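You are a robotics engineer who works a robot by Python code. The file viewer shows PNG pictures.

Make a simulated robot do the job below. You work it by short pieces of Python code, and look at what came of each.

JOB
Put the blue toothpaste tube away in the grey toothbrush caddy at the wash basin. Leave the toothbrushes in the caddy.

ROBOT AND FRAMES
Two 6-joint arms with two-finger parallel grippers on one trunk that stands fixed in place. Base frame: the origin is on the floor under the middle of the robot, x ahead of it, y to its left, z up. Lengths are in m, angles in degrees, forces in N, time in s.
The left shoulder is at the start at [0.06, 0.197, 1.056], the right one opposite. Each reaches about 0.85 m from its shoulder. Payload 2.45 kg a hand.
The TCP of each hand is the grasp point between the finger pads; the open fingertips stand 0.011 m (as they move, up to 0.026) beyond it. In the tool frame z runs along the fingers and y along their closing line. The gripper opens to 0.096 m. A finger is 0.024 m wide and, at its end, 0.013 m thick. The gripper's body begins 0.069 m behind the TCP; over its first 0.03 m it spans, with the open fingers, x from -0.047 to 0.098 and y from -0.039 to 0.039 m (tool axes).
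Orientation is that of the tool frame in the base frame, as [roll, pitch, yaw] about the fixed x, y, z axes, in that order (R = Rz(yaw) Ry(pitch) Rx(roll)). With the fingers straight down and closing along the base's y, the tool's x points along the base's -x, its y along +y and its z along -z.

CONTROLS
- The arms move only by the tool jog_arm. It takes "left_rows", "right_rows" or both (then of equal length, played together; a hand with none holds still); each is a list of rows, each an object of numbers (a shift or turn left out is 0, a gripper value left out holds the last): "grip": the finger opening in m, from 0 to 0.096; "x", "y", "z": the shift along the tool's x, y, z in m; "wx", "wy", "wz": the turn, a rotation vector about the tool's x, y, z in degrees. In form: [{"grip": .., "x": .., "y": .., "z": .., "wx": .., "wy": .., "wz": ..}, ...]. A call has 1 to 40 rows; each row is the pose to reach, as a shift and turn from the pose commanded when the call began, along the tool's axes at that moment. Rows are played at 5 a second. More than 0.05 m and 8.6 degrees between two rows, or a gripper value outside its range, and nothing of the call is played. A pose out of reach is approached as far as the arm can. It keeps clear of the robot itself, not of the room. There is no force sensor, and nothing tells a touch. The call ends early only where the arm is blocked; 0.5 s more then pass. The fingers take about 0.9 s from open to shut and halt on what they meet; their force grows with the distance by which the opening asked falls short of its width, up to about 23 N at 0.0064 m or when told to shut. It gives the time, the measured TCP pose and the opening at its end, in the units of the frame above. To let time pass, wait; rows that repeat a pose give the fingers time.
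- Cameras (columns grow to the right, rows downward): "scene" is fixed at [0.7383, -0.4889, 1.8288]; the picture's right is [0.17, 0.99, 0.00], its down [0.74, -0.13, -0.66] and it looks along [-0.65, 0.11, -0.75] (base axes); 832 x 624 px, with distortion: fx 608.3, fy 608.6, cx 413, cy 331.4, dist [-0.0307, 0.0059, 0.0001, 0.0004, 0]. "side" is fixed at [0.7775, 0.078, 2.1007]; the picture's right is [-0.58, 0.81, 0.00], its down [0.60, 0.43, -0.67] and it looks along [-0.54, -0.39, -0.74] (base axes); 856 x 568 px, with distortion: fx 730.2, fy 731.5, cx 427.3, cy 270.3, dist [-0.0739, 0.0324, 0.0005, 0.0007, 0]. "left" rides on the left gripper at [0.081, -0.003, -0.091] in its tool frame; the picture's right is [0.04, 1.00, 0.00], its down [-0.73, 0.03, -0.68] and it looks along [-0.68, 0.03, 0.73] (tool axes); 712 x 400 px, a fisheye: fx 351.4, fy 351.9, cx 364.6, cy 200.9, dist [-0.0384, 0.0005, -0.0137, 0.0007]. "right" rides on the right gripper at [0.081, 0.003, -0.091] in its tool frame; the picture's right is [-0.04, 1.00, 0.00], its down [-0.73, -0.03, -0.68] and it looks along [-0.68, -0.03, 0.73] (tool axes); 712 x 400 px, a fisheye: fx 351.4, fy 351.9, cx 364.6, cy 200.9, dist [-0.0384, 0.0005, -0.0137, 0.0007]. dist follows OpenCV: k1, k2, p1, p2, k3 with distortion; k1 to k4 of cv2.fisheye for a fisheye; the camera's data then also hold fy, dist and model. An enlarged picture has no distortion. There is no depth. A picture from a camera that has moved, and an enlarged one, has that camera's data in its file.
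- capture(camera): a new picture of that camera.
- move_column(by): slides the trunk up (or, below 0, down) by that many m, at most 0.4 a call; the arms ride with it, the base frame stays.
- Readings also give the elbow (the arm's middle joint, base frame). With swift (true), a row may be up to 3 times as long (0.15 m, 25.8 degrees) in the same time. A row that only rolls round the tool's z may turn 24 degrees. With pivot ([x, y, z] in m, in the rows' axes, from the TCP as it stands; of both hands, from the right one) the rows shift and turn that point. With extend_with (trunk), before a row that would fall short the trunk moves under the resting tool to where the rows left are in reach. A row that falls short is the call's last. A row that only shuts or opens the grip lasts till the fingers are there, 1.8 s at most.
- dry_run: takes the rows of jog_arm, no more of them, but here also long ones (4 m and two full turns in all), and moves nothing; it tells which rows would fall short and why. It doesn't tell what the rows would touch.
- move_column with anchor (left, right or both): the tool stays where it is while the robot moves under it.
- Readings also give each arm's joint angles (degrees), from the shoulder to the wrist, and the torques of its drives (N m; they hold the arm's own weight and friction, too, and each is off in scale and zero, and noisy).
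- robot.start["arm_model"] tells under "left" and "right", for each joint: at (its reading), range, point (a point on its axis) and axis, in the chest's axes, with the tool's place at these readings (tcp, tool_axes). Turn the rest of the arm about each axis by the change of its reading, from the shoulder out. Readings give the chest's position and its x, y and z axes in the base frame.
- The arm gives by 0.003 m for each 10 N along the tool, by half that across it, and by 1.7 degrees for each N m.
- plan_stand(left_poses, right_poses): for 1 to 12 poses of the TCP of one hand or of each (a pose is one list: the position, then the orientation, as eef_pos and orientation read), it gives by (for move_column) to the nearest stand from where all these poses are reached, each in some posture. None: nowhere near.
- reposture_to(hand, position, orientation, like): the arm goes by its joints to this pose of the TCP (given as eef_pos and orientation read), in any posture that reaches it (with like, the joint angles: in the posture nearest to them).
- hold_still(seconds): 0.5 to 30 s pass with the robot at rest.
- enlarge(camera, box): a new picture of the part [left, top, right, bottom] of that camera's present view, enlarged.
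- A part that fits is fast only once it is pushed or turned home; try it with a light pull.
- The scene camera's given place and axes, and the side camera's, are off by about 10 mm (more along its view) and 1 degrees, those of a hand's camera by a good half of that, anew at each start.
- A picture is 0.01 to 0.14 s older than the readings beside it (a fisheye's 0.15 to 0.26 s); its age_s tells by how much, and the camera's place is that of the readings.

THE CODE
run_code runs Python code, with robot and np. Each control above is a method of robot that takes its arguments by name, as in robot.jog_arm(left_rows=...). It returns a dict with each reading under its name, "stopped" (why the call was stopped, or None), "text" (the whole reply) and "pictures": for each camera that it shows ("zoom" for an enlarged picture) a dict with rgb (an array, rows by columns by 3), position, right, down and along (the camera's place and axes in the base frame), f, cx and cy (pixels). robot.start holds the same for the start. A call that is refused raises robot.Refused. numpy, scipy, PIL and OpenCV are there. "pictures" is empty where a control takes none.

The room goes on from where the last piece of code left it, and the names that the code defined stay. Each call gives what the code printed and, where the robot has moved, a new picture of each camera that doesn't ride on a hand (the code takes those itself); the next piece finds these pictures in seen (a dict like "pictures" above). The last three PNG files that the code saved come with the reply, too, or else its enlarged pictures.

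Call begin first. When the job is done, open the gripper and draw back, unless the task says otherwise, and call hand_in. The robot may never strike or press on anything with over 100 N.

Request:
begin()

```text
The code runs in /workdir/runs/start0.
clock: 0.0
left_eef_pos: [0.3033, -0.0084, 1.3061]
left_orientation: [180.0, 0.2, -180.0]
left_finger_gap: 0.096
left_joint angles: [-55.7, 21.1, 0.0, 60.7, -12.4, 114.4, 52.2]
left_joint torques: [-2.11, -8.26, 0.39, -5.79, -0.07, 0.09, 0.03]
left_elbow: [0.1453, 0.1832, 1.3807]
right_eef_pos: [0.2923, -0.3262, 1.2961]
right_orientation: [179.9, 0.0, 179.9]
right_finger_gap: 0.096
right_joint angles: [-9.1, -8.5, 0.0, 75.7, -21.8, 114.5, 0.3]
right_joint torques: [-1.33, -3.09, -0.28, -4.87, 0.02, 0.01, -0.01]
right_elbow: [0.0444, -0.3154, 1.3729]
trunk travel left (down, up): [-0.531, 0.059]
chest position: [0.0009, 0.0005, 1.0548]
chest axes: [[1.0, -0.0004, -0.0003], [0.0004, 1.0, 0.0], [0.0003, 0.0, 1.0]]
at 0 s; pictures: scene, side
```

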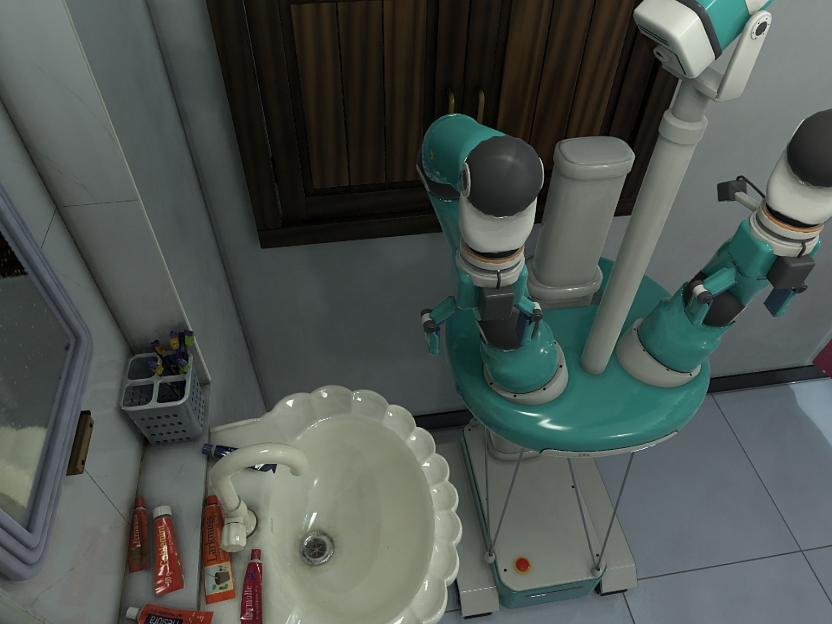

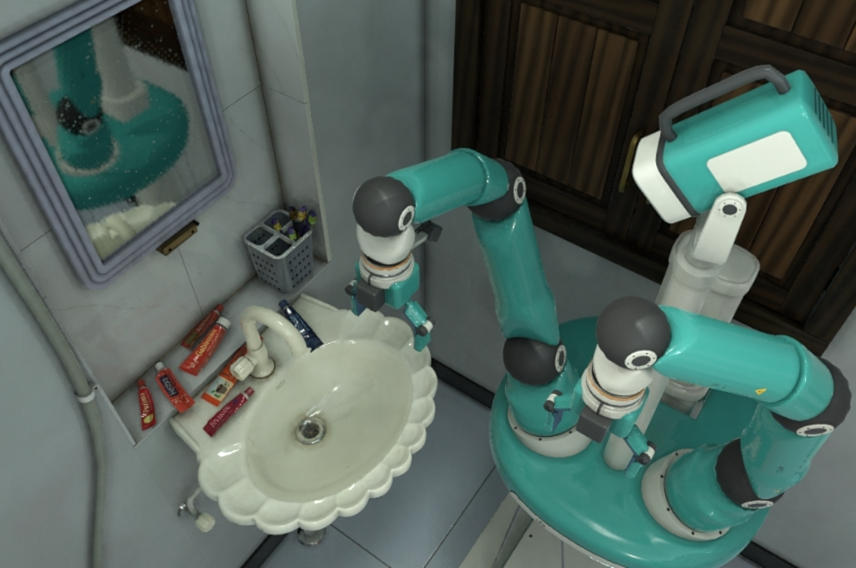

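```python
from PIL import Image
import cv2
print(robot.start.keys())
print(robot.start["arm_model"])
def save(p,name):
    Image.fromarray(np.asarray(p['rgb']).astype(np.uint8)).save(name)
a=robot.enlarge(camera="scene",box=[100,300,340,540]);za=a['pictures']['zoom'];save(za,'a.png')
b=robot.enlarge(camera="side",box=[200,180,380,400]);zb=b['pictures']['zoom'];save(zb,'b.png')
print({k:v for k,v in za.items() if k!='rgb'},za['rgb'].shape)
print({k:v for k,v in zb.items() if k!='rgb'},zb['rgb'].shape)
c=robot.capture(camera="right");save(c['pictures']['right'],'c.png')
print({k:v for k,v in c['pictures']['right'].items() if k!='rgb'})
```

```text
dict_keys(['stopped', 'text', 'clock', 'left_eef_pos', 'left_orientation', 'left_finger_gap', 'left_joint angles', 'left_joint torques', 'left_elbow', 'right_eef_pos', 'right_orientation', 'right_finger_gap', 'right_joint angles', 'right_joint torques', 'right_elbow', 'trunk travel left (down, up)', 'chest position', 'chest axes', 'pictures', 'arm_model'])
{'left': {'at': [-55.71, 21.07, 0.0, 60.7, -12.38, 114.38, 52.21], 'range': [[-129.0, 129.0], [-84.0, 118.0], [0.0, 0.0], [2.0, 147.0], [-164.0, 164.0], [-115.0, 115.0], [-172.0, 172.0]], 'point': [[0.0597, 0.143, -0.147], [0.0597, 0.1972, 0.0015], [0.08, 0.2013, 0.0998], [0.1461, 0.1809, 0.3265], [0.1941, 0.1313, 0.3959], [0.3022, -0.0082, 0.4764], [0.3024, -0.0082, 0.4064]], 'axis': [[-0.0003, 0.3429, 0.9394], [0.8262, 0.5293, -0.193], [0.0, 0.0, 0.0], [0.8262, 0.5293, -0.193], [-0.5575, 0.7189, -0.4151], [0.7896, 0.6136, 0.0022], [-0.0032, 0.0006, 1.0]], 'slides': [False, False, False, False, False, False, False], 'tcp': [0.3029, -0.0083, 0.2548], 'tool_axes': [[-1.0, -0.0009, -0.0032], [-0.0009, 1.0, -0.0006], [0.0032, -0.0006, -1.0]]}, 'right': {'at': [-9.1, -8.46, 0.0, 75.65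, -21.82, 114.46, 0.3], 'range': [[-129.0, 129.0], [-84.0, 118.0], [0.0, 0.0], [2.0, 147.0], [-164.0, 164.0], [-115.0, 115.0], [-172.0, 172.0]], 'point': [[0.0597, -0.1429, -0.147], [0.0597, -0.1972, 0.0015], [0.0451, -0.2334, 0.094], [0.0456, -0.3146, 0.3167], [0.1151, -0.3275, 0.3845], [0.2916, -0.3267, 0.4649], [0.2916, -0.3267, 0.3949]], 'axis': [[0.0003, 0.3429, -0.9394], [-0.1583, 0.9275, 0.3385], [0.0, 0.0, 0.0], [-0.1583, 0.9275, 0.3385], [0.9101, 0.0041, 0.4144], [-0.0046, 1.0, 0.0002], [0.0003, 0.0002, -1.0]], 'slides': [False, False, False, False, False, False, False], 'tcp': [0.2917, -0.3267, 0.2433], 'tool_axes': [[-1.0, 0.0006, -0.0003], [0.0006, 1.0, 0.0002], [0.0003, 0.0002, -1.0]]}}
{'position': array([ 0.7383, -0.4889,  1.8288]), 'right': array([0.171 , 0.9853, 0.    ]), 'down': array([ 0.7403, -0.1285, -0.6599]), 'along': array([-0.6502,  0.1129, -0.7513]), 'f': 1572.7, 'cx': 919.7, 'cy': 81.7, 'age_s': 0.118} (627, 832, 3)
{'position': array([0.7775, 0.078 , 2.1007]), 'right': array([-0.5843,  0.8116,  0.    ]), 'down': array([ 0.603 ,  0.4341, -0.6693]), 'along': array([-0.5432, -0.3911, -0.743 ]), 'f': 1873.3, 'cx': 782.9, 'cy': 233.1, 'age_s': 0.136} (569, 856, 3)
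{'position': array([ 0.2121, -0.3222,  1.3883]), 'right': array([4.170e-02, 9.992e-01, 9.000e-04]), 'down': array([ 0.7338, -0.0313,  0.6786]), 'along': array([ 0.6781, -0.0276, -0.7344]), 'f': 351.4, 'cx': 364.6, 'cy': 200.9, 'fy': 351.9, 'dist': array([-0.0384,  0.0005, -0.0137,  0.0007]), 'model': 'fisheye', 'age_s': 0.185}
at 0 s; pictures: a.png, b.png, c.png
```

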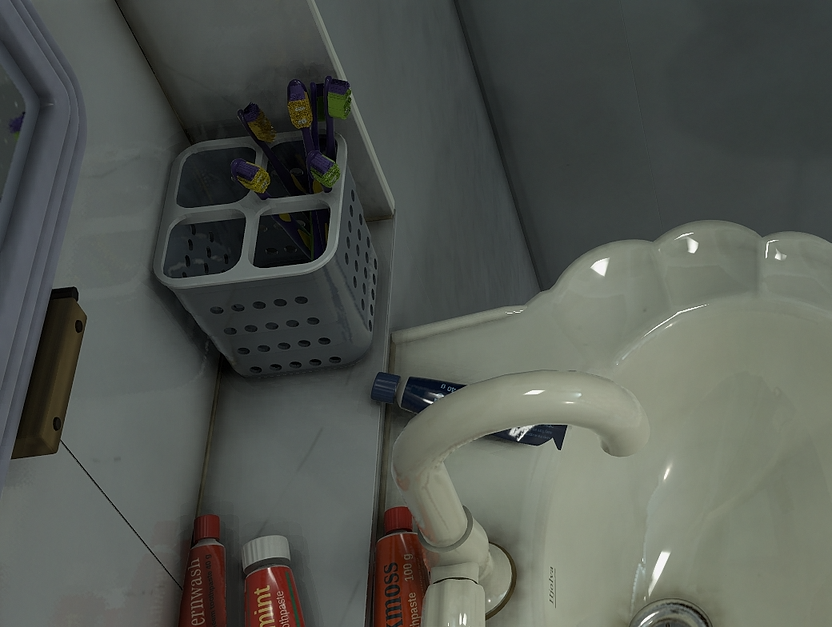

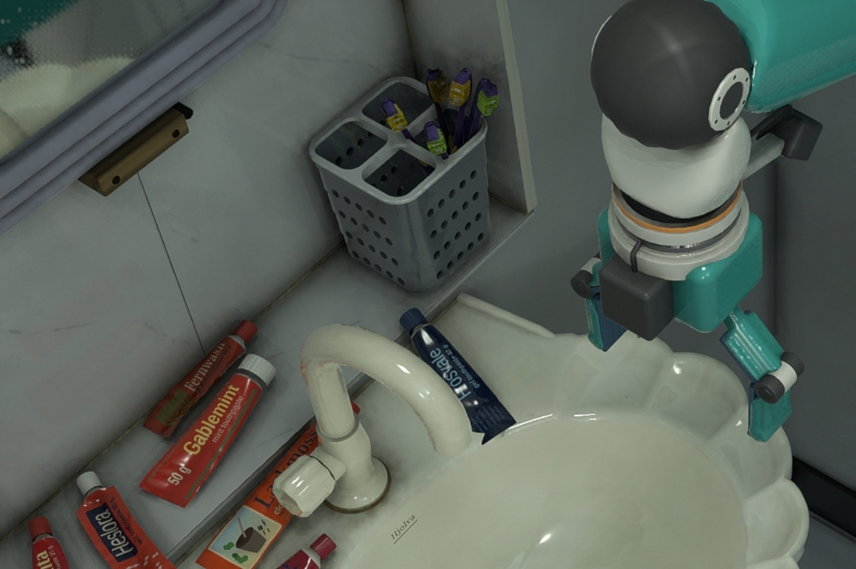

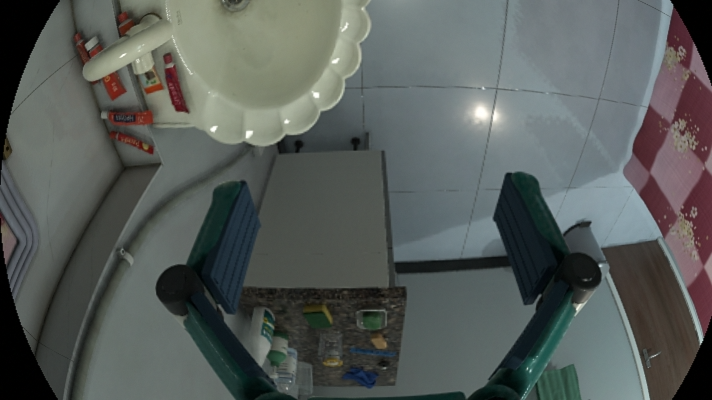

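```python
def ray(p,u,v):
    if 'dist' in p and p.get('dist') is not None:
        K=np.array([[p['f'],0,p['cx']],[0,p.get('fy',p['f']),p['cy']],[0,0,1]],float)
        pt=np.array([[[u,v]]],float)
        if p.get('model')=='fisheye': x,y=cv2.fisheye.undistortPoints(pt,K,np.array(p['dist'],float))[0,0]
        else: x,y=cv2.undistortPoints(pt,K,np.array(p['dist'],float))[0,0]
    else: x,y=(u-p['cx'])/p['f'],(v-p['cy'])/p['f']
    d=x*np.array(p['right'])+y*np.array(p['down'])+np.array(p['along'])
    return np.array(p['position'],float),d/np.linalg.norm(d)
def tri(*rs):
    A=np.zeros((3,3));b=np.zeros(3)
    for o,d in rs:
        M=np.eye(3)-np.outer(d,d);A+=M;b+=M@o
    X=np.linalg.solve(A,b)
    return X,[float(np.linalg.norm(np.cross(X-o,d))) for o,d in rs]
def proj(p,X):
    X=np.atleast_2d(np.array(X,float))-np.array(p['position'])
    C=np.stack([X@np.array(p['right']),X@np.array(p['down']),X@np.array(p['along'])],1)
    K=np.array([[p['f'],0,p['cx']],[0,p.get('fy',p['f']),p['cy']],[0,0,1]],float)
    if p.get('dist') is not None:
        if p.get('model')=='fisheye': return cv2.fisheye.projectPoints(C[None],np.zeros(3),np.zeros(3),K,np.array(p['dist'],float))[0].reshape(-1,2)
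        return cv2.projectPoints(C,np.zeros(3),np.zeros(3),K,np.array(p['dist'],float))[0].reshape(-1,2)
    return C[:,:2]/C[:,2:]*p['f']+[p['cx'],p['cy']]
np.set_printoptions(precision=4,suppress=True)
for n,a_,b_ in [('cap',(383,387),(411,320)),('tail far',(566,426),(515,421)),('tail near',(562,449),(484,444)),('caddy cross',(255,205),(397,142)),('green brush',(338,100),(487,99)),('ledge corner',(393,217),(533,212)),('fern cap',(207,525),(246,330)),('gable cap',(266,548),(257,369)),('yellow brush',(253,178),(395,119)),('deck corner',(393,334),(461,294)),('spout tip',(625,445),(452,443))]:
    print(n,*tri(ray(za,*a_),ray(zb,*b_)))
a=robot.enlarge(camera="side",box=[260,285,340,365]);save(a['pictures']['zoom'],'a.png')
a=robot.enlarge(camera="side",box=[230,195,330,295]);zb2=a['pictures']['zoom'];save(zb2,'b.png')
a=robot.enlarge(camera="scene",box=[110,320,230,450]);za2=a['pictures']['zoom'];save(za2,'c.png')
```

```text
cap [ 0.1552 -0.7459  0.9085] [0.0069164834992747155, 0.0069164834992747155]
tail far [ 0.1606 -0.639   0.8473] [0.0006146756229132701, 0.0006146756229131754]
tail near [ 0.194  -0.6379  0.8634] [0.005413260091853157, 0.005413260091853206]
caddy cross [ 0.0949 -0.7927  1.0405] [0.007146430567001964, 0.007146430567001989]
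green brush [ 0.0434 -0.7381  1.0746] [0.004198689662509016, 0.004198689662508971]
ledge corner [ 0.0003 -0.7503  0.8966] [0.003838562121431446, 0.003838562121431369]
fern cap [ 0.2419 -0.8457  0.9138] [0.00927589725661438, 0.009275897256614348]
gable cap [ 0.2648 -0.8079  0.915 ] [0.00977911498747402, 0.009779114987474084]
yellow brush [ 0.0997 -0.7837  1.0737] [0.005966359149804206, 0.005966359149804457]
deck corner [ 0.0968 -0.7482  0.8836] [0.006571883645388282, 0.006571883645388356]
spout tip [ 0.2692 -0.5819  0.9926] [0.0035119307727840936, 0.003511930772784037]
at 0 s; pictures: a.png, b.png, c.png
```

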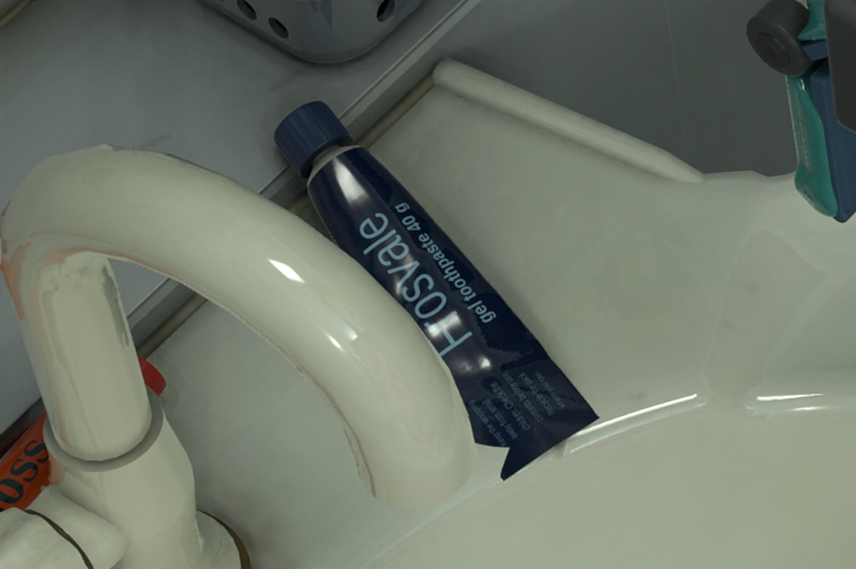

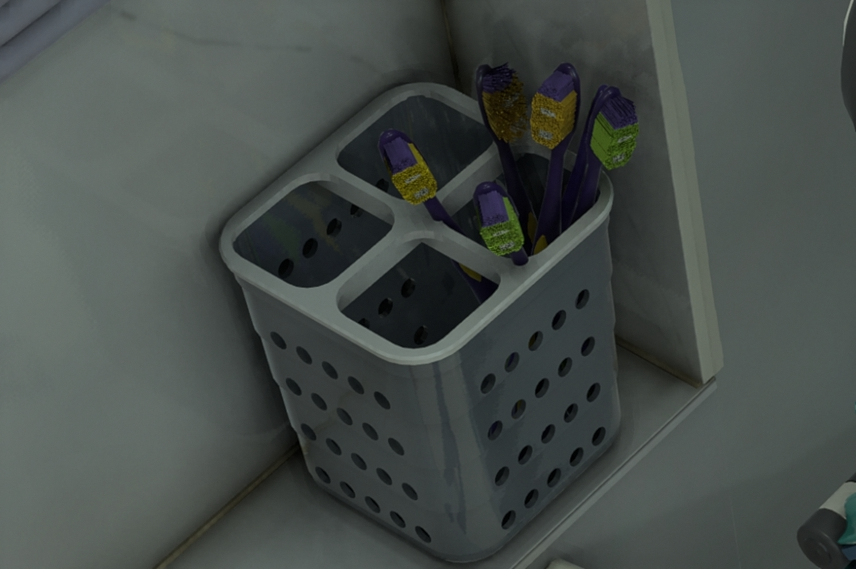

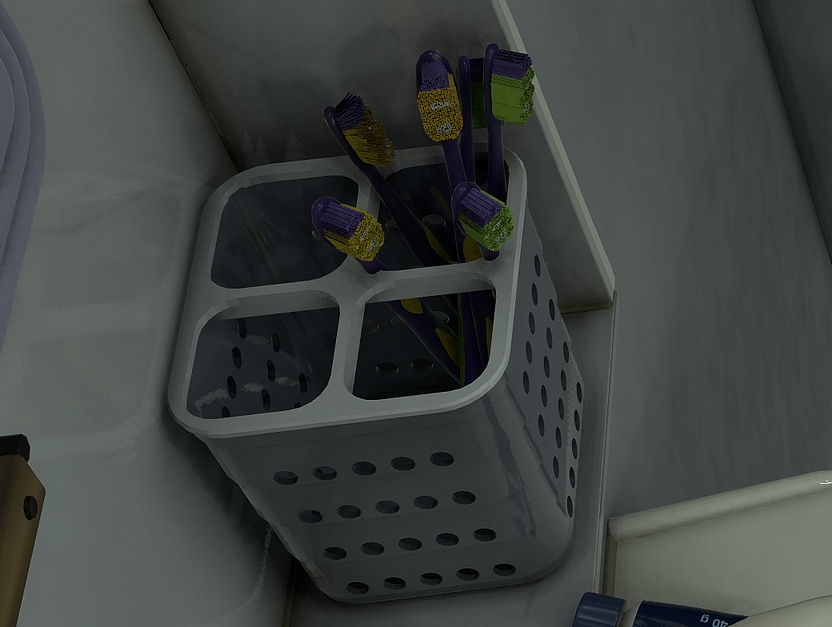

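```python
from scipy.spatial.transform import Rotation as Rot, Slerp
from scipy.optimize import least_squares
S={'r':robot.start}
def upd(r):
    if 'right_eef_pos' in r: S['r']=r
    return r
def pose(r=None,h='right'):
    r=r or S['r']
    return np.array(r[h+'_eef_pos'],float),Rot.from_euler('xyz',r[h+'_orientation'],degrees=True).as_matrix()
def Rfrom(z,x):
    z=np.array(z,float);z/=np.linalg.norm(z);x=np.array(x,float);x=x-z*(x@z);x/=np.linalg.norm(x)
    return np.stack([x,np.cross(z,x),z],1)
def eul(R): return Rot.from_matrix(R).as_euler('xyz',degrees=True)
CMD={'p':pose()[0],'R':pose()[1]}
def rows_to(p,R,step=0.025,astep=6,grip=None,p0=None,R0=None):
    p0=CMD['p'] if p0 is None else p0;R0=CMD['R'] if R0 is None else R0
    d=R0.T@(np.array(p)-p0);w=Rot.from_matrix(R0.T@R).as_rotvec(degrees=True)
    n=int(max(1,np.ceil(np.linalg.norm(d)/step),np.ceil(np.linalg.norm(w)/astep)))
    rows=[]
    for i in range(1,n+1):
        t=i/n;r=dict(zip(['x','y','z','wx','wy','wz'],[float(v) for v in np.r_[d*t,w*t]]))
        if grip is not None:r['grip']=grip
        rows.append(r)
    return rows
def show(r=None):
    r=r or S['r']
    print('t',r['clock'],'stop',r['stopped'],'p',r['right_eef_pos'],'o',r['right_orientation'],'gap',r['right_finger_gap'],'\n  q',r['right_joint angles'],'tq',r['right_joint torques'],'elb',r['right_elbow'],'chest',r['chest position'])
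def go(p,R=None,step=0.025,astep=6,grip=None):
    R=CMD['R'] if R is None else R
    rows=rows_to(p,R,step,astep,grip)
    assert len(rows)<=40,len(rows)
    r=upd(robot.jog_arm(right_rows=rows))
    pm,Rm=pose()
    e=np.linalg.norm(pm-p);ea=np.linalg.norm(Rot.from_matrix(Rm.T@R).as_rotvec(degrees=True))
    if r['stopped'] or e>0.005 or ea>2:
        print('!!',r['text']);CMD['p'],CMD['R']=pm,Rm
    else: CMD['p'],CMD['R']=np.array(p,float),R
    show(r);return r
AM=robot.start['arm_model']['right']
def fk(q,chest=None):
    chest=np.array(S['r']['chest position']) if chest is None else np.array(chest)
    R=np.eye(3);t=np.zeros(3);pts=[]
    for i in range(7):
        a=np.array(AM['axis'][i]);p=np.array(AM['point'][i])
        pts.append(R@p+t+chest)
        if np.linalg.norm(a)<.5: continue
        Ri=Rot.from_rotvec(a/np.linalg.norm(a)*np.radians(q[i]-AM['at'][i])).as_matrix()
        t=t+R@(p-Ri@p);R=R@Ri
    return R@np.array(AM['tcp'])+t+chest,R@np.array(AM['tool_axes']).T,np.array(pts)
idx=[0,1,3,4,5,6];rng_=np.array(AM['range'])
def ik(p,R,q0,chest=None):
    def f(x):
        q=np.zeros(7);q[idx]=x;pp,RR,_=fk(q,chest)
        return np.r_[(pp-p)*1000,Rot.from_matrix(RR.T@R).as_rotvec(degrees=True)*3]
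    s=least_squares(f,np.clip(np.array(q0,float)[idx],rng_[idx,0]+.01,rng_[idx,1]-.01),bounds=(rng_[idx,0],rng_[idx,1]))
    q=np.zeros(7);q[idx]=s.x;return q,np.linalg.norm(s.fun)
def iks(p,R,chest=None,n=25):
    out=[];g=np.random.default_rng(0)
    for k in range(n):
        q,e=ik(np.array(p),R,g.uniform(rng_[:,0],rng_[:,1]),chest)
        if e<1 and not any(np.abs(q-o).max()<2 for o in out): out.append(q)
    return out
sn=lambda a:np.sin(np.radians(a));cs=lambda a:np.cos(np.radians(a))
Rv=Rfrom([0,0,-1],[0,1,0])
for p in [[0.2,-0.55,1.2],[0.17,-0.6,1.15],[0.17,-0.66,1.2]]:
    print(p,[q.round(0) for q in iks(p,Rv)])
print('grasp',[q.round(0) for q in iks([0.17,-0.67,0.875],Rfrom([0,-sn(25),-cs(25)],[0,1,0]))])
print('ins',[q.round(0) for q in iks([0.12,-0.765,1.07],Rfrom([0,-cs(25),-sn(25)],[0,0,1]))])
print(robot.dry_run(right_rows=rows_to([0.2,-0.55,1.2],Rv))['text'])
```

```text
[0.2, -0.55, 1.2] [array([ 56.,  -7.,   0.,  78., -11.,  92.,  32.])]
[0.17, -0.6, 1.15] [array([68., -2.,  0., 79., -7., 84., 22.])]
[0.17, -0.66, 1.2] [array([ 71.,  12.,   0.,  45.,  -7., 103.,  17.])]
grasp [array([ 73.,  17.,   0., 115., -69.,  13.,  81.]), array([ 73.,  17.,   0., 115., 111., -13., -99.])]
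ins [array([  79.,    2.,    0.,  117., -155.,   26.,  -22.]), array([ 79.,   2.,   0., 117.,  26., -26., 158.])]
every row is in reach
at 0 s; pictures: scene, side
```

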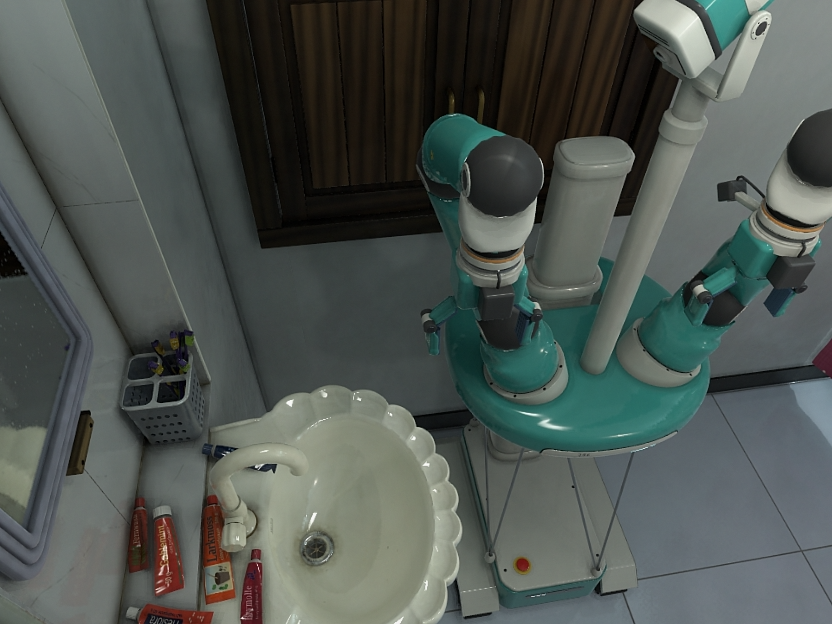

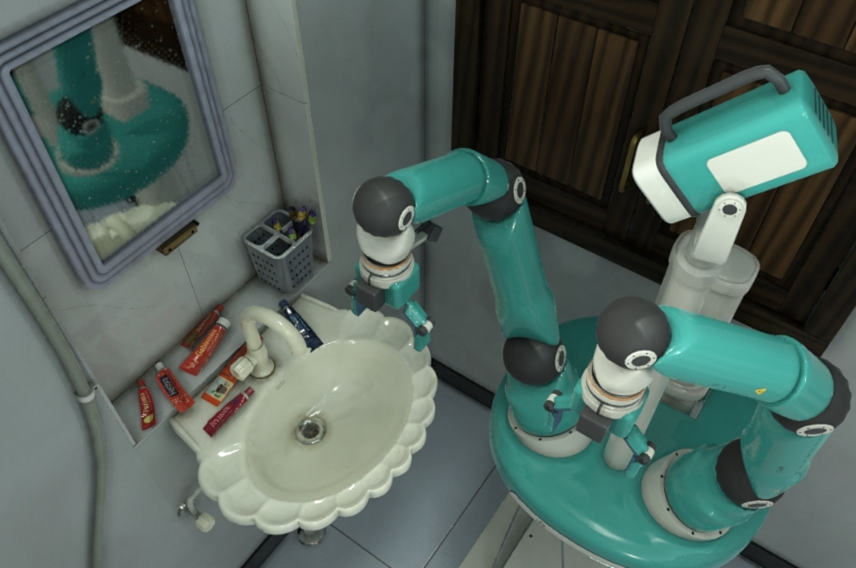

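```python
V={}
def cap(name,fn=None,scale=2):
    r=robot.capture(camera='right');p=r['pictures']['right'];p['tcp']=pose();V[name]=p
    im=Image.fromarray(np.asarray(p['rgb']).astype(np.uint8));im=im.resize((im.width*scale,im.height*scale),Image.BICUBIC);im.save(fn or name+'.png');return p
def zoom(name,cam,box):
    r=robot.enlarge(camera=cam,box=[int(b) for b in box]);p=r['pictures']['zoom'];p['tcp']=pose();V[name]=p;save(p,name+'.png');return p
go([0.2,-0.55,1.2],Rv)
cap('v1')
go([0.16,-0.58,1.10],Rv)
cap('v2')
```

```text
t 3.6 stop None p [0.1974, -0.5497, 1.2009] o [180.0, 0.1, 89.9] gap 0.096 
  q [56.0, -7.7, 0.0, 78.0, -11.1, 92.6, 31.8] tq [-1.22, -10.25, -0.22, -5.84, -0.06, -0.12, 0.01] elb [0.0549, -0.3047, 1.3738] chest [0.0008, 0.0006, 1.0548]
t 5.7 stop None p [0.159, -0.5799, 1.1002] o [180.0, 0.2, 90.0] gap 0.096 
  q [69.5, -5.9, 0.0, 93.8, -7.3, 73.1, 21.4] tq [-0.87, -11.26, -0.23, -6.4, -0.01, 0.08, 0.02] elb [0.0602, -0.3127, 1.369] chest [0.0009, 0.0005, 1.0548]
at 6 s; pictures: scene, side, v1.png, v2.png
```

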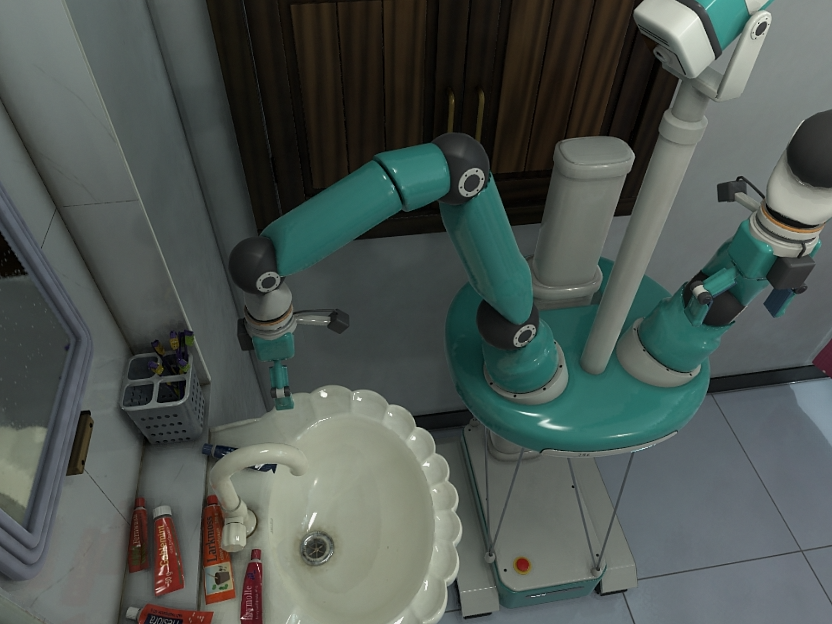

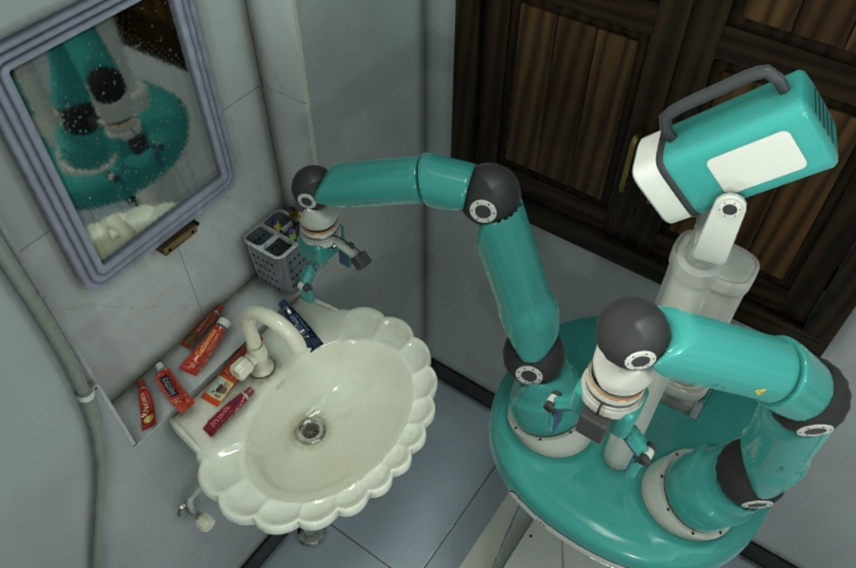

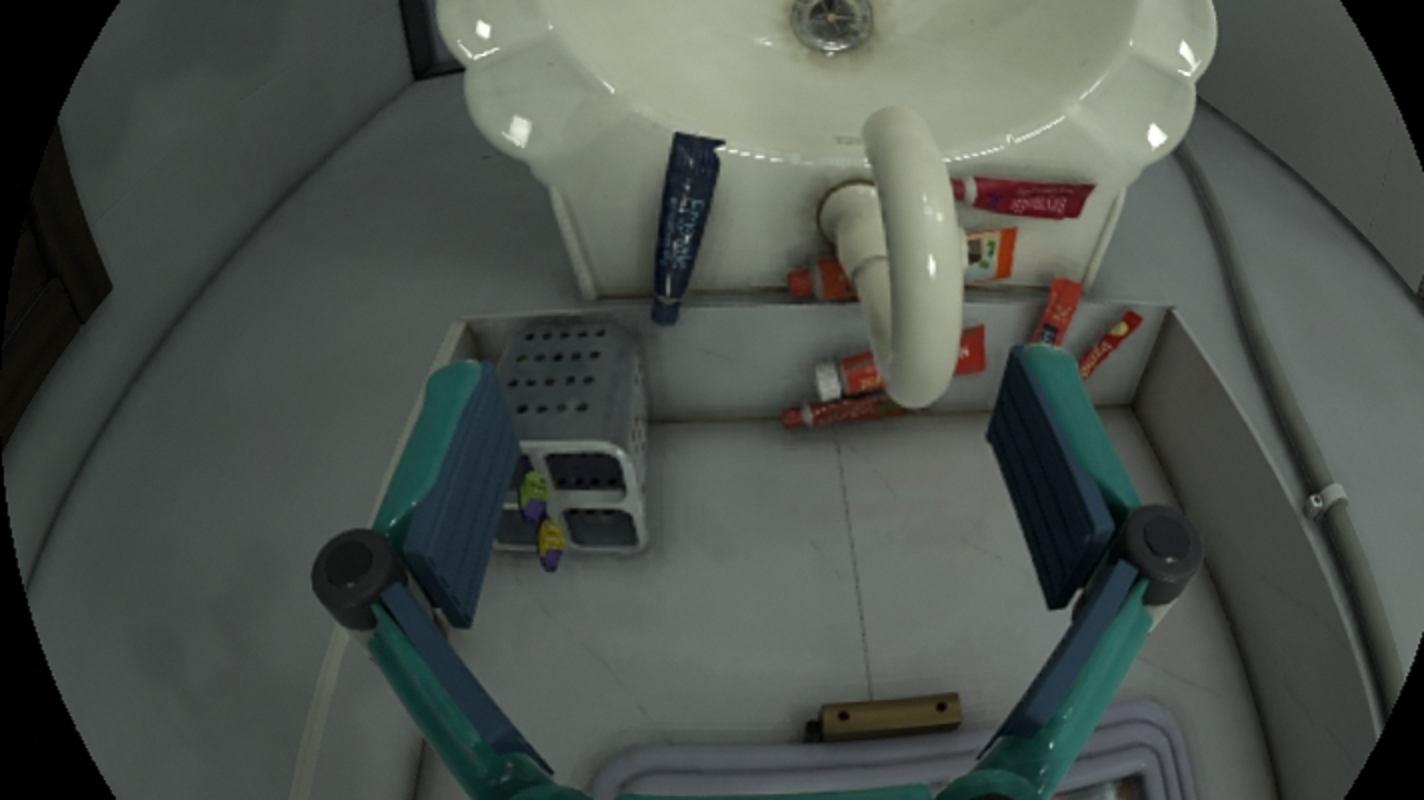

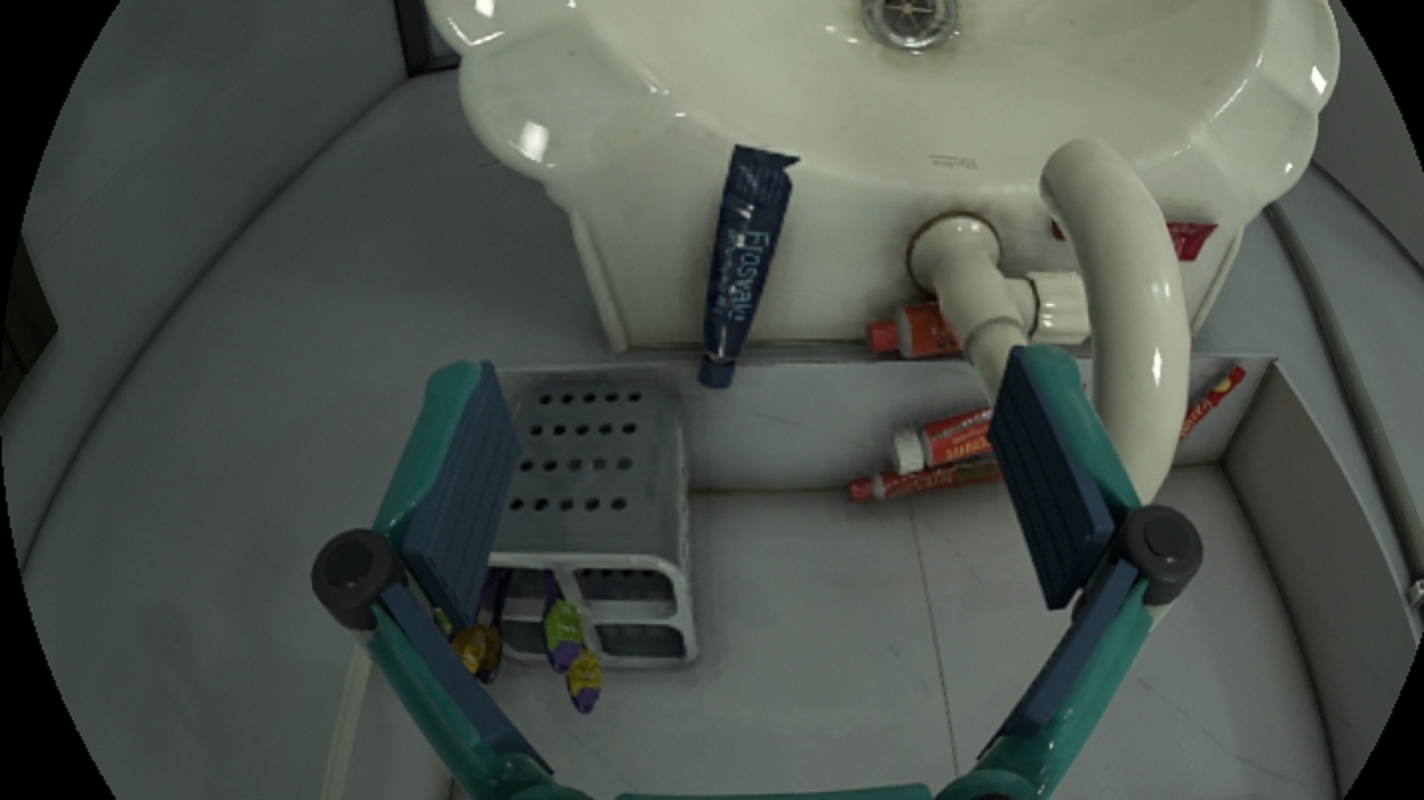

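```python
zoom('z2t','right',[300,55,460,205])
go([0.16,-0.60,1.19],Rv)
go([0.12,-0.69,1.19],Rv)
cap('v3')
p=V['v3'];u=proj(p,[0.095,-0.79,1.04])[0];print(u)
zoom('z3c','right',[u[0]-90,u[1]-70,u[0]+90,u[1]+70])
```

```text
t 7.0 stop None p [0.1603, -0.6005, 1.1931] o [180.0, 0.3, 90.1] gap 0.096 
  q [68.6, -2.3, 0.0, 70.1, -7.3, 93.2, 19.7] tq [-0.94, -11.85, -0.12, -5.96, -0.04, -0.09, 0.04] elb [0.0697, -0.3335, 1.3642] chest [0.0009, 0.0004, 1.0548]
t 8.3 stop None p [0.119, -0.6934, 1.1919] o [179.9, 0.2, 90.1] gap 0.096 
  q [80.2, 18.9, 0.0, 33.6, -3.4, 107.5, 8.1] tq [-0.88, -17.07, -0.18, -5.61, -0.06, -0.06, 0.02] elb [0.0826, -0.4322, 1.296] chest [0.0008, 0.0004, 1.0548]
[339.7437 161.5568]
at 8 s; pictures: scene, side, z2t.png, v3.png, z3c.png
```

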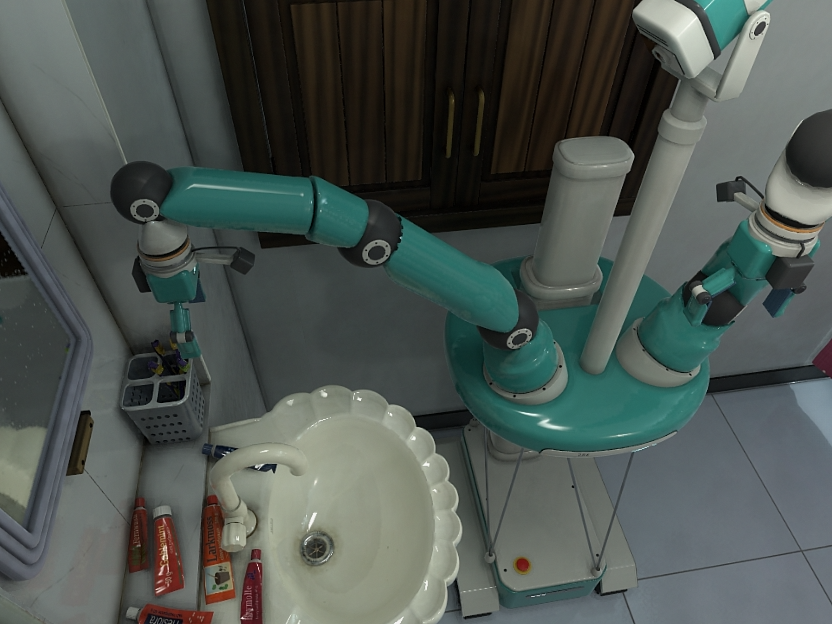

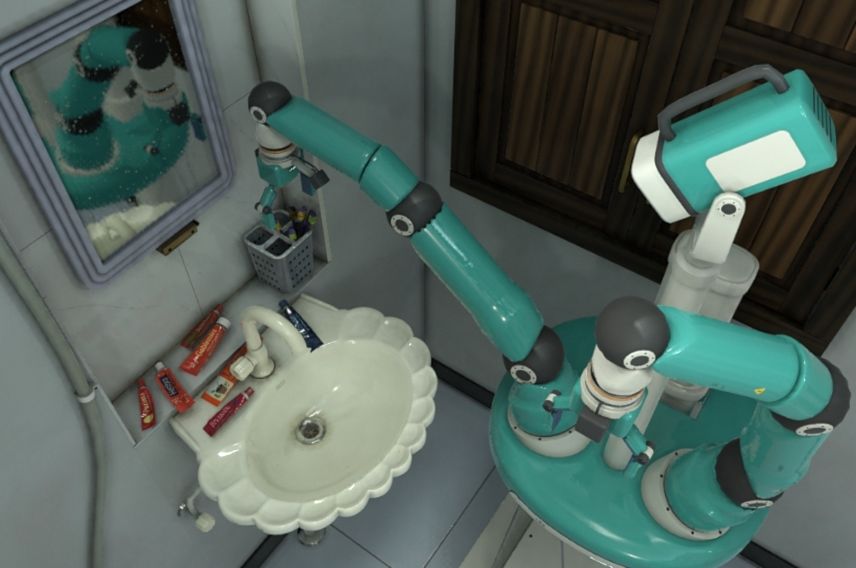

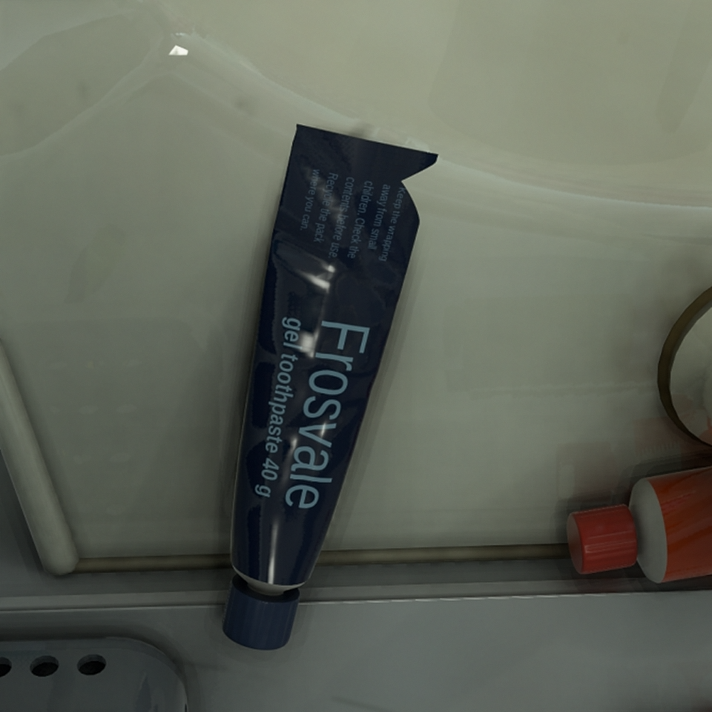

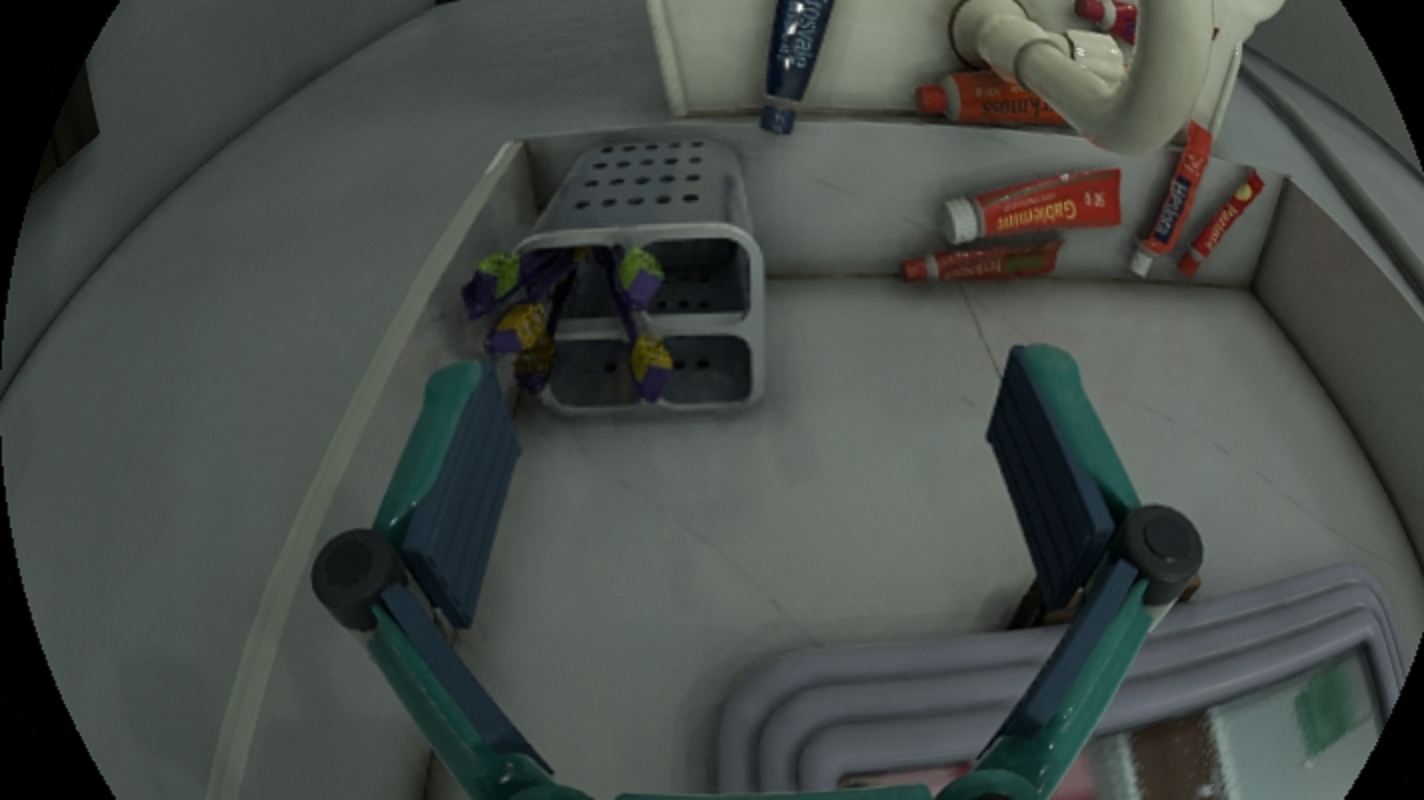

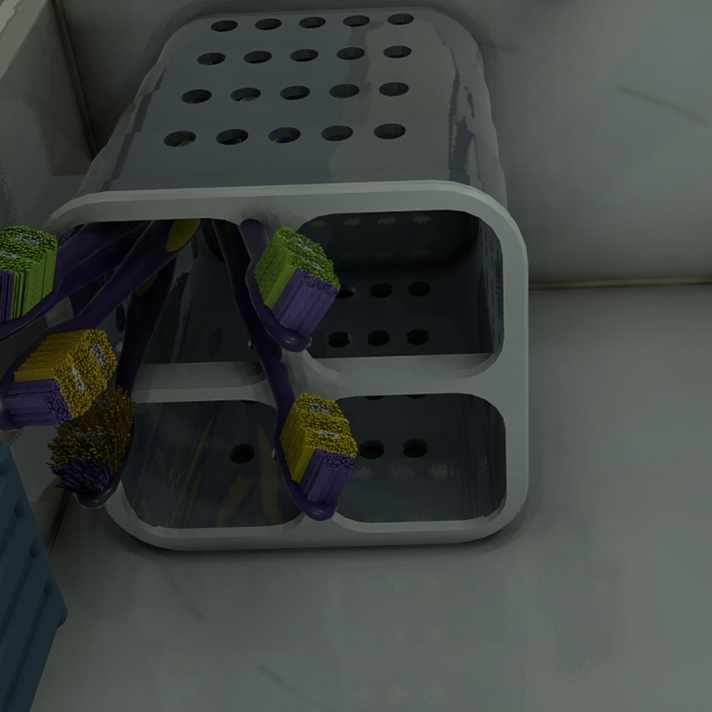

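```python
def zoomat(name,X,hw=80,hh=None,cam='right'):
    hh=hh or hw
    p=robot.capture(camera=cam)['pictures'][cam];u=proj(p,X)[0];H,W=p['rgb'].shape[:2]
    u=[np.clip(u[0],hw,W-hw),np.clip(u[1],hh,H-hh)]
    return zoom(name,cam,[u[0]-hw,u[1]-hh,u[0]+hw,u[1]+hh])
go([0.11,-0.60,1.15],Rv)
zoomat('z4c',[0.10,-0.78,1.0],85)
zoomat('z4t',[0.17,-0.69,0.88],75)
R5=Rot.from_euler('z',-20,degrees=True).as_matrix()@Rv
go([0.22,-0.66,1.19],R5)
zoomat('z5c',[0.10,-0.78,1.0],85)
```

```text
t 9.5 stop None p [0.1099, -0.6008, 1.1528] o [-179.9, 0.4, 90.1] gap 0.096 
  q [79.4, -5.3, 0.0, 81.7, -3.7, 83.5, 10.3] tq [-0.01, -11.2, -0.28, -6.46, 0.09, 0.06, -0.05] elb [0.0584, -0.3147, 1.3721] chest [0.0008, 0.0004, 1.0548]
t 11.2 stop None p [0.2201, -0.6597, 1.1901] o [179.8, 0.0, 70.1] gap 0.096 
  q [62.9, 16.4, 0.0, 41.0, -9.2, 104.3, 43.2] tq [-1.04, -15.88, -0.26, -5.42, 0.12, -0.11, -0.07] elb [0.1203, -0.4137, 1.3099] chest [0.0005, 0.0007, 1.0548]
at 11 s; pictures: scene, side, z4c.png, z4t.png, z5c.png
```

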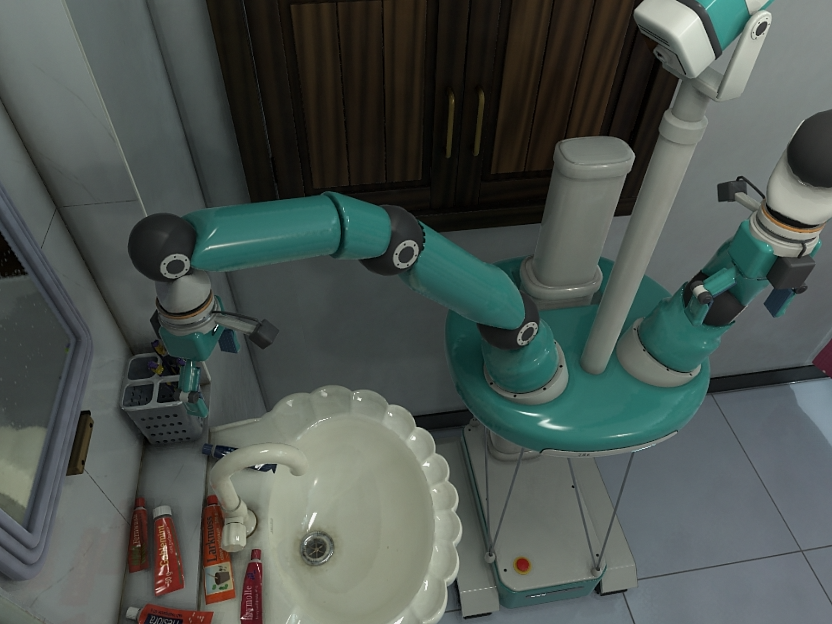

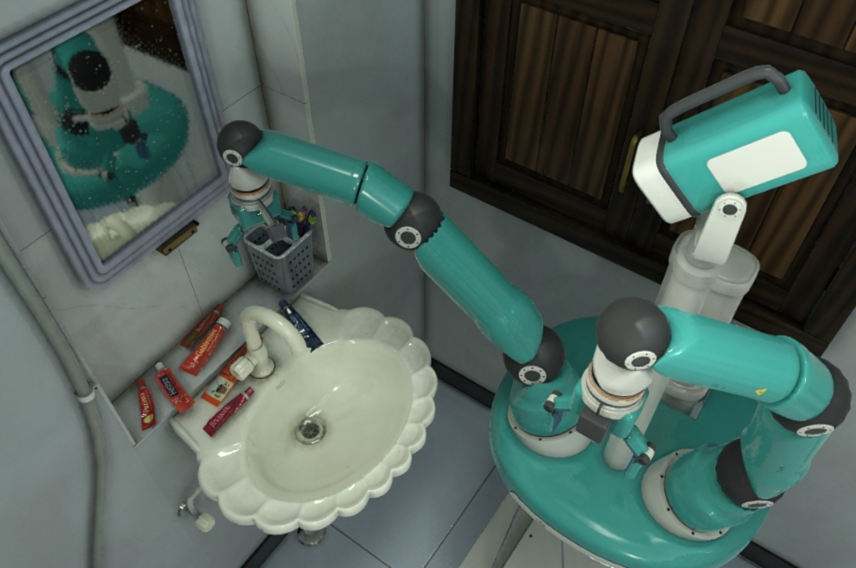

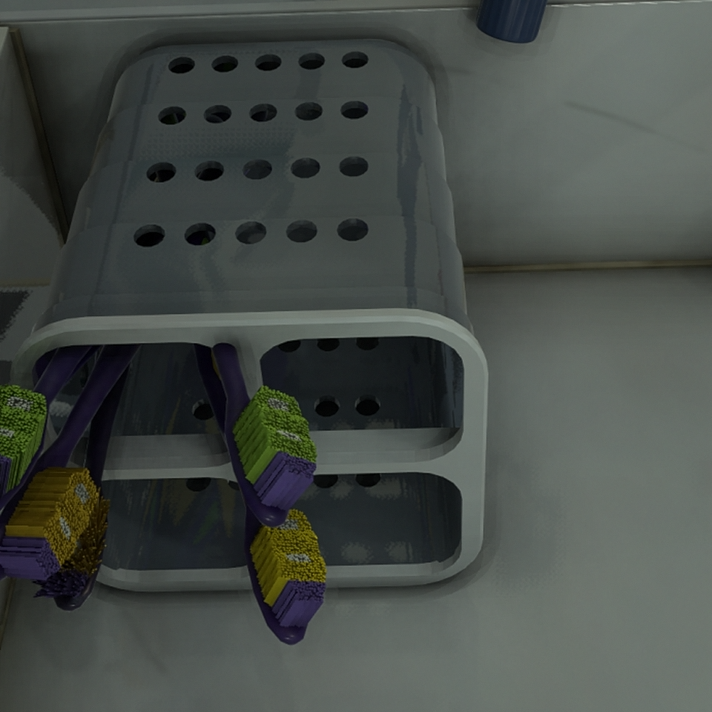

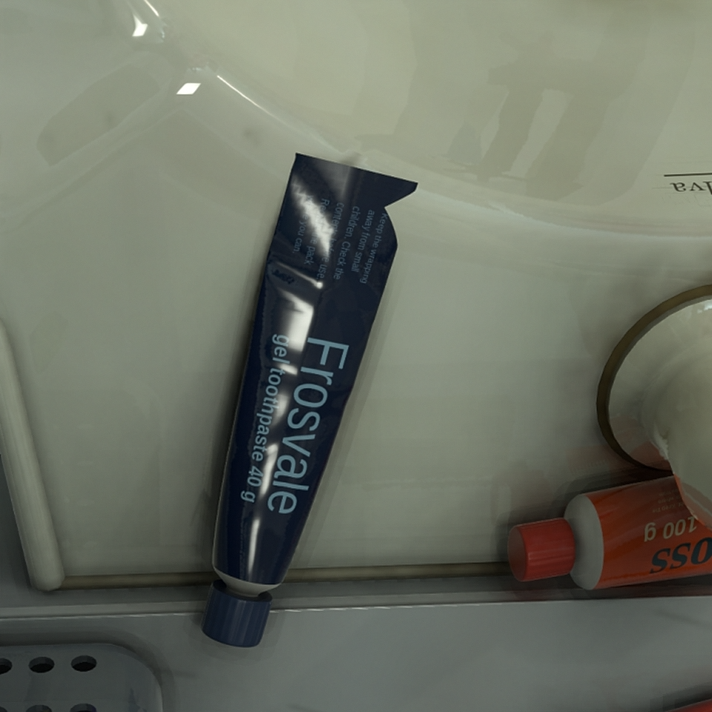

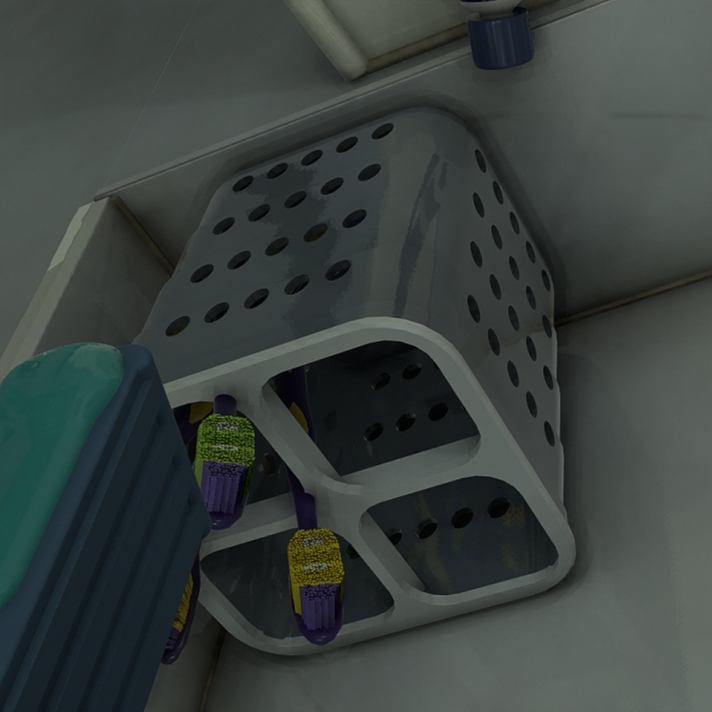

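```python
go([0.22,-0.56,1.17],R5)
zoomat('z6t',[0.17,-0.69,0.88],75)
zoomat('z6c',[0.10,-0.78,1.0],85)
zoom('zs','side',[250,280,350,370])
```

```text
t 12.7 stop None p [0.2207, -0.5598, 1.1723] o [179.9, 0.1, 70.1] gap 0.096 
  q [54.5, -4.6, 0.0, 80.2, -11.6, 87.7, 54.2] tq [-0.51, -10.26, -0.25, -6.5, 0.1, 0.06, -0.06] elb [0.0665, -0.319, 1.3693] chest [0.0009, 0.0004, 1.0548]
at 13 s; pictures: scene, side, z6t.png, z6c.png, zs.png
```

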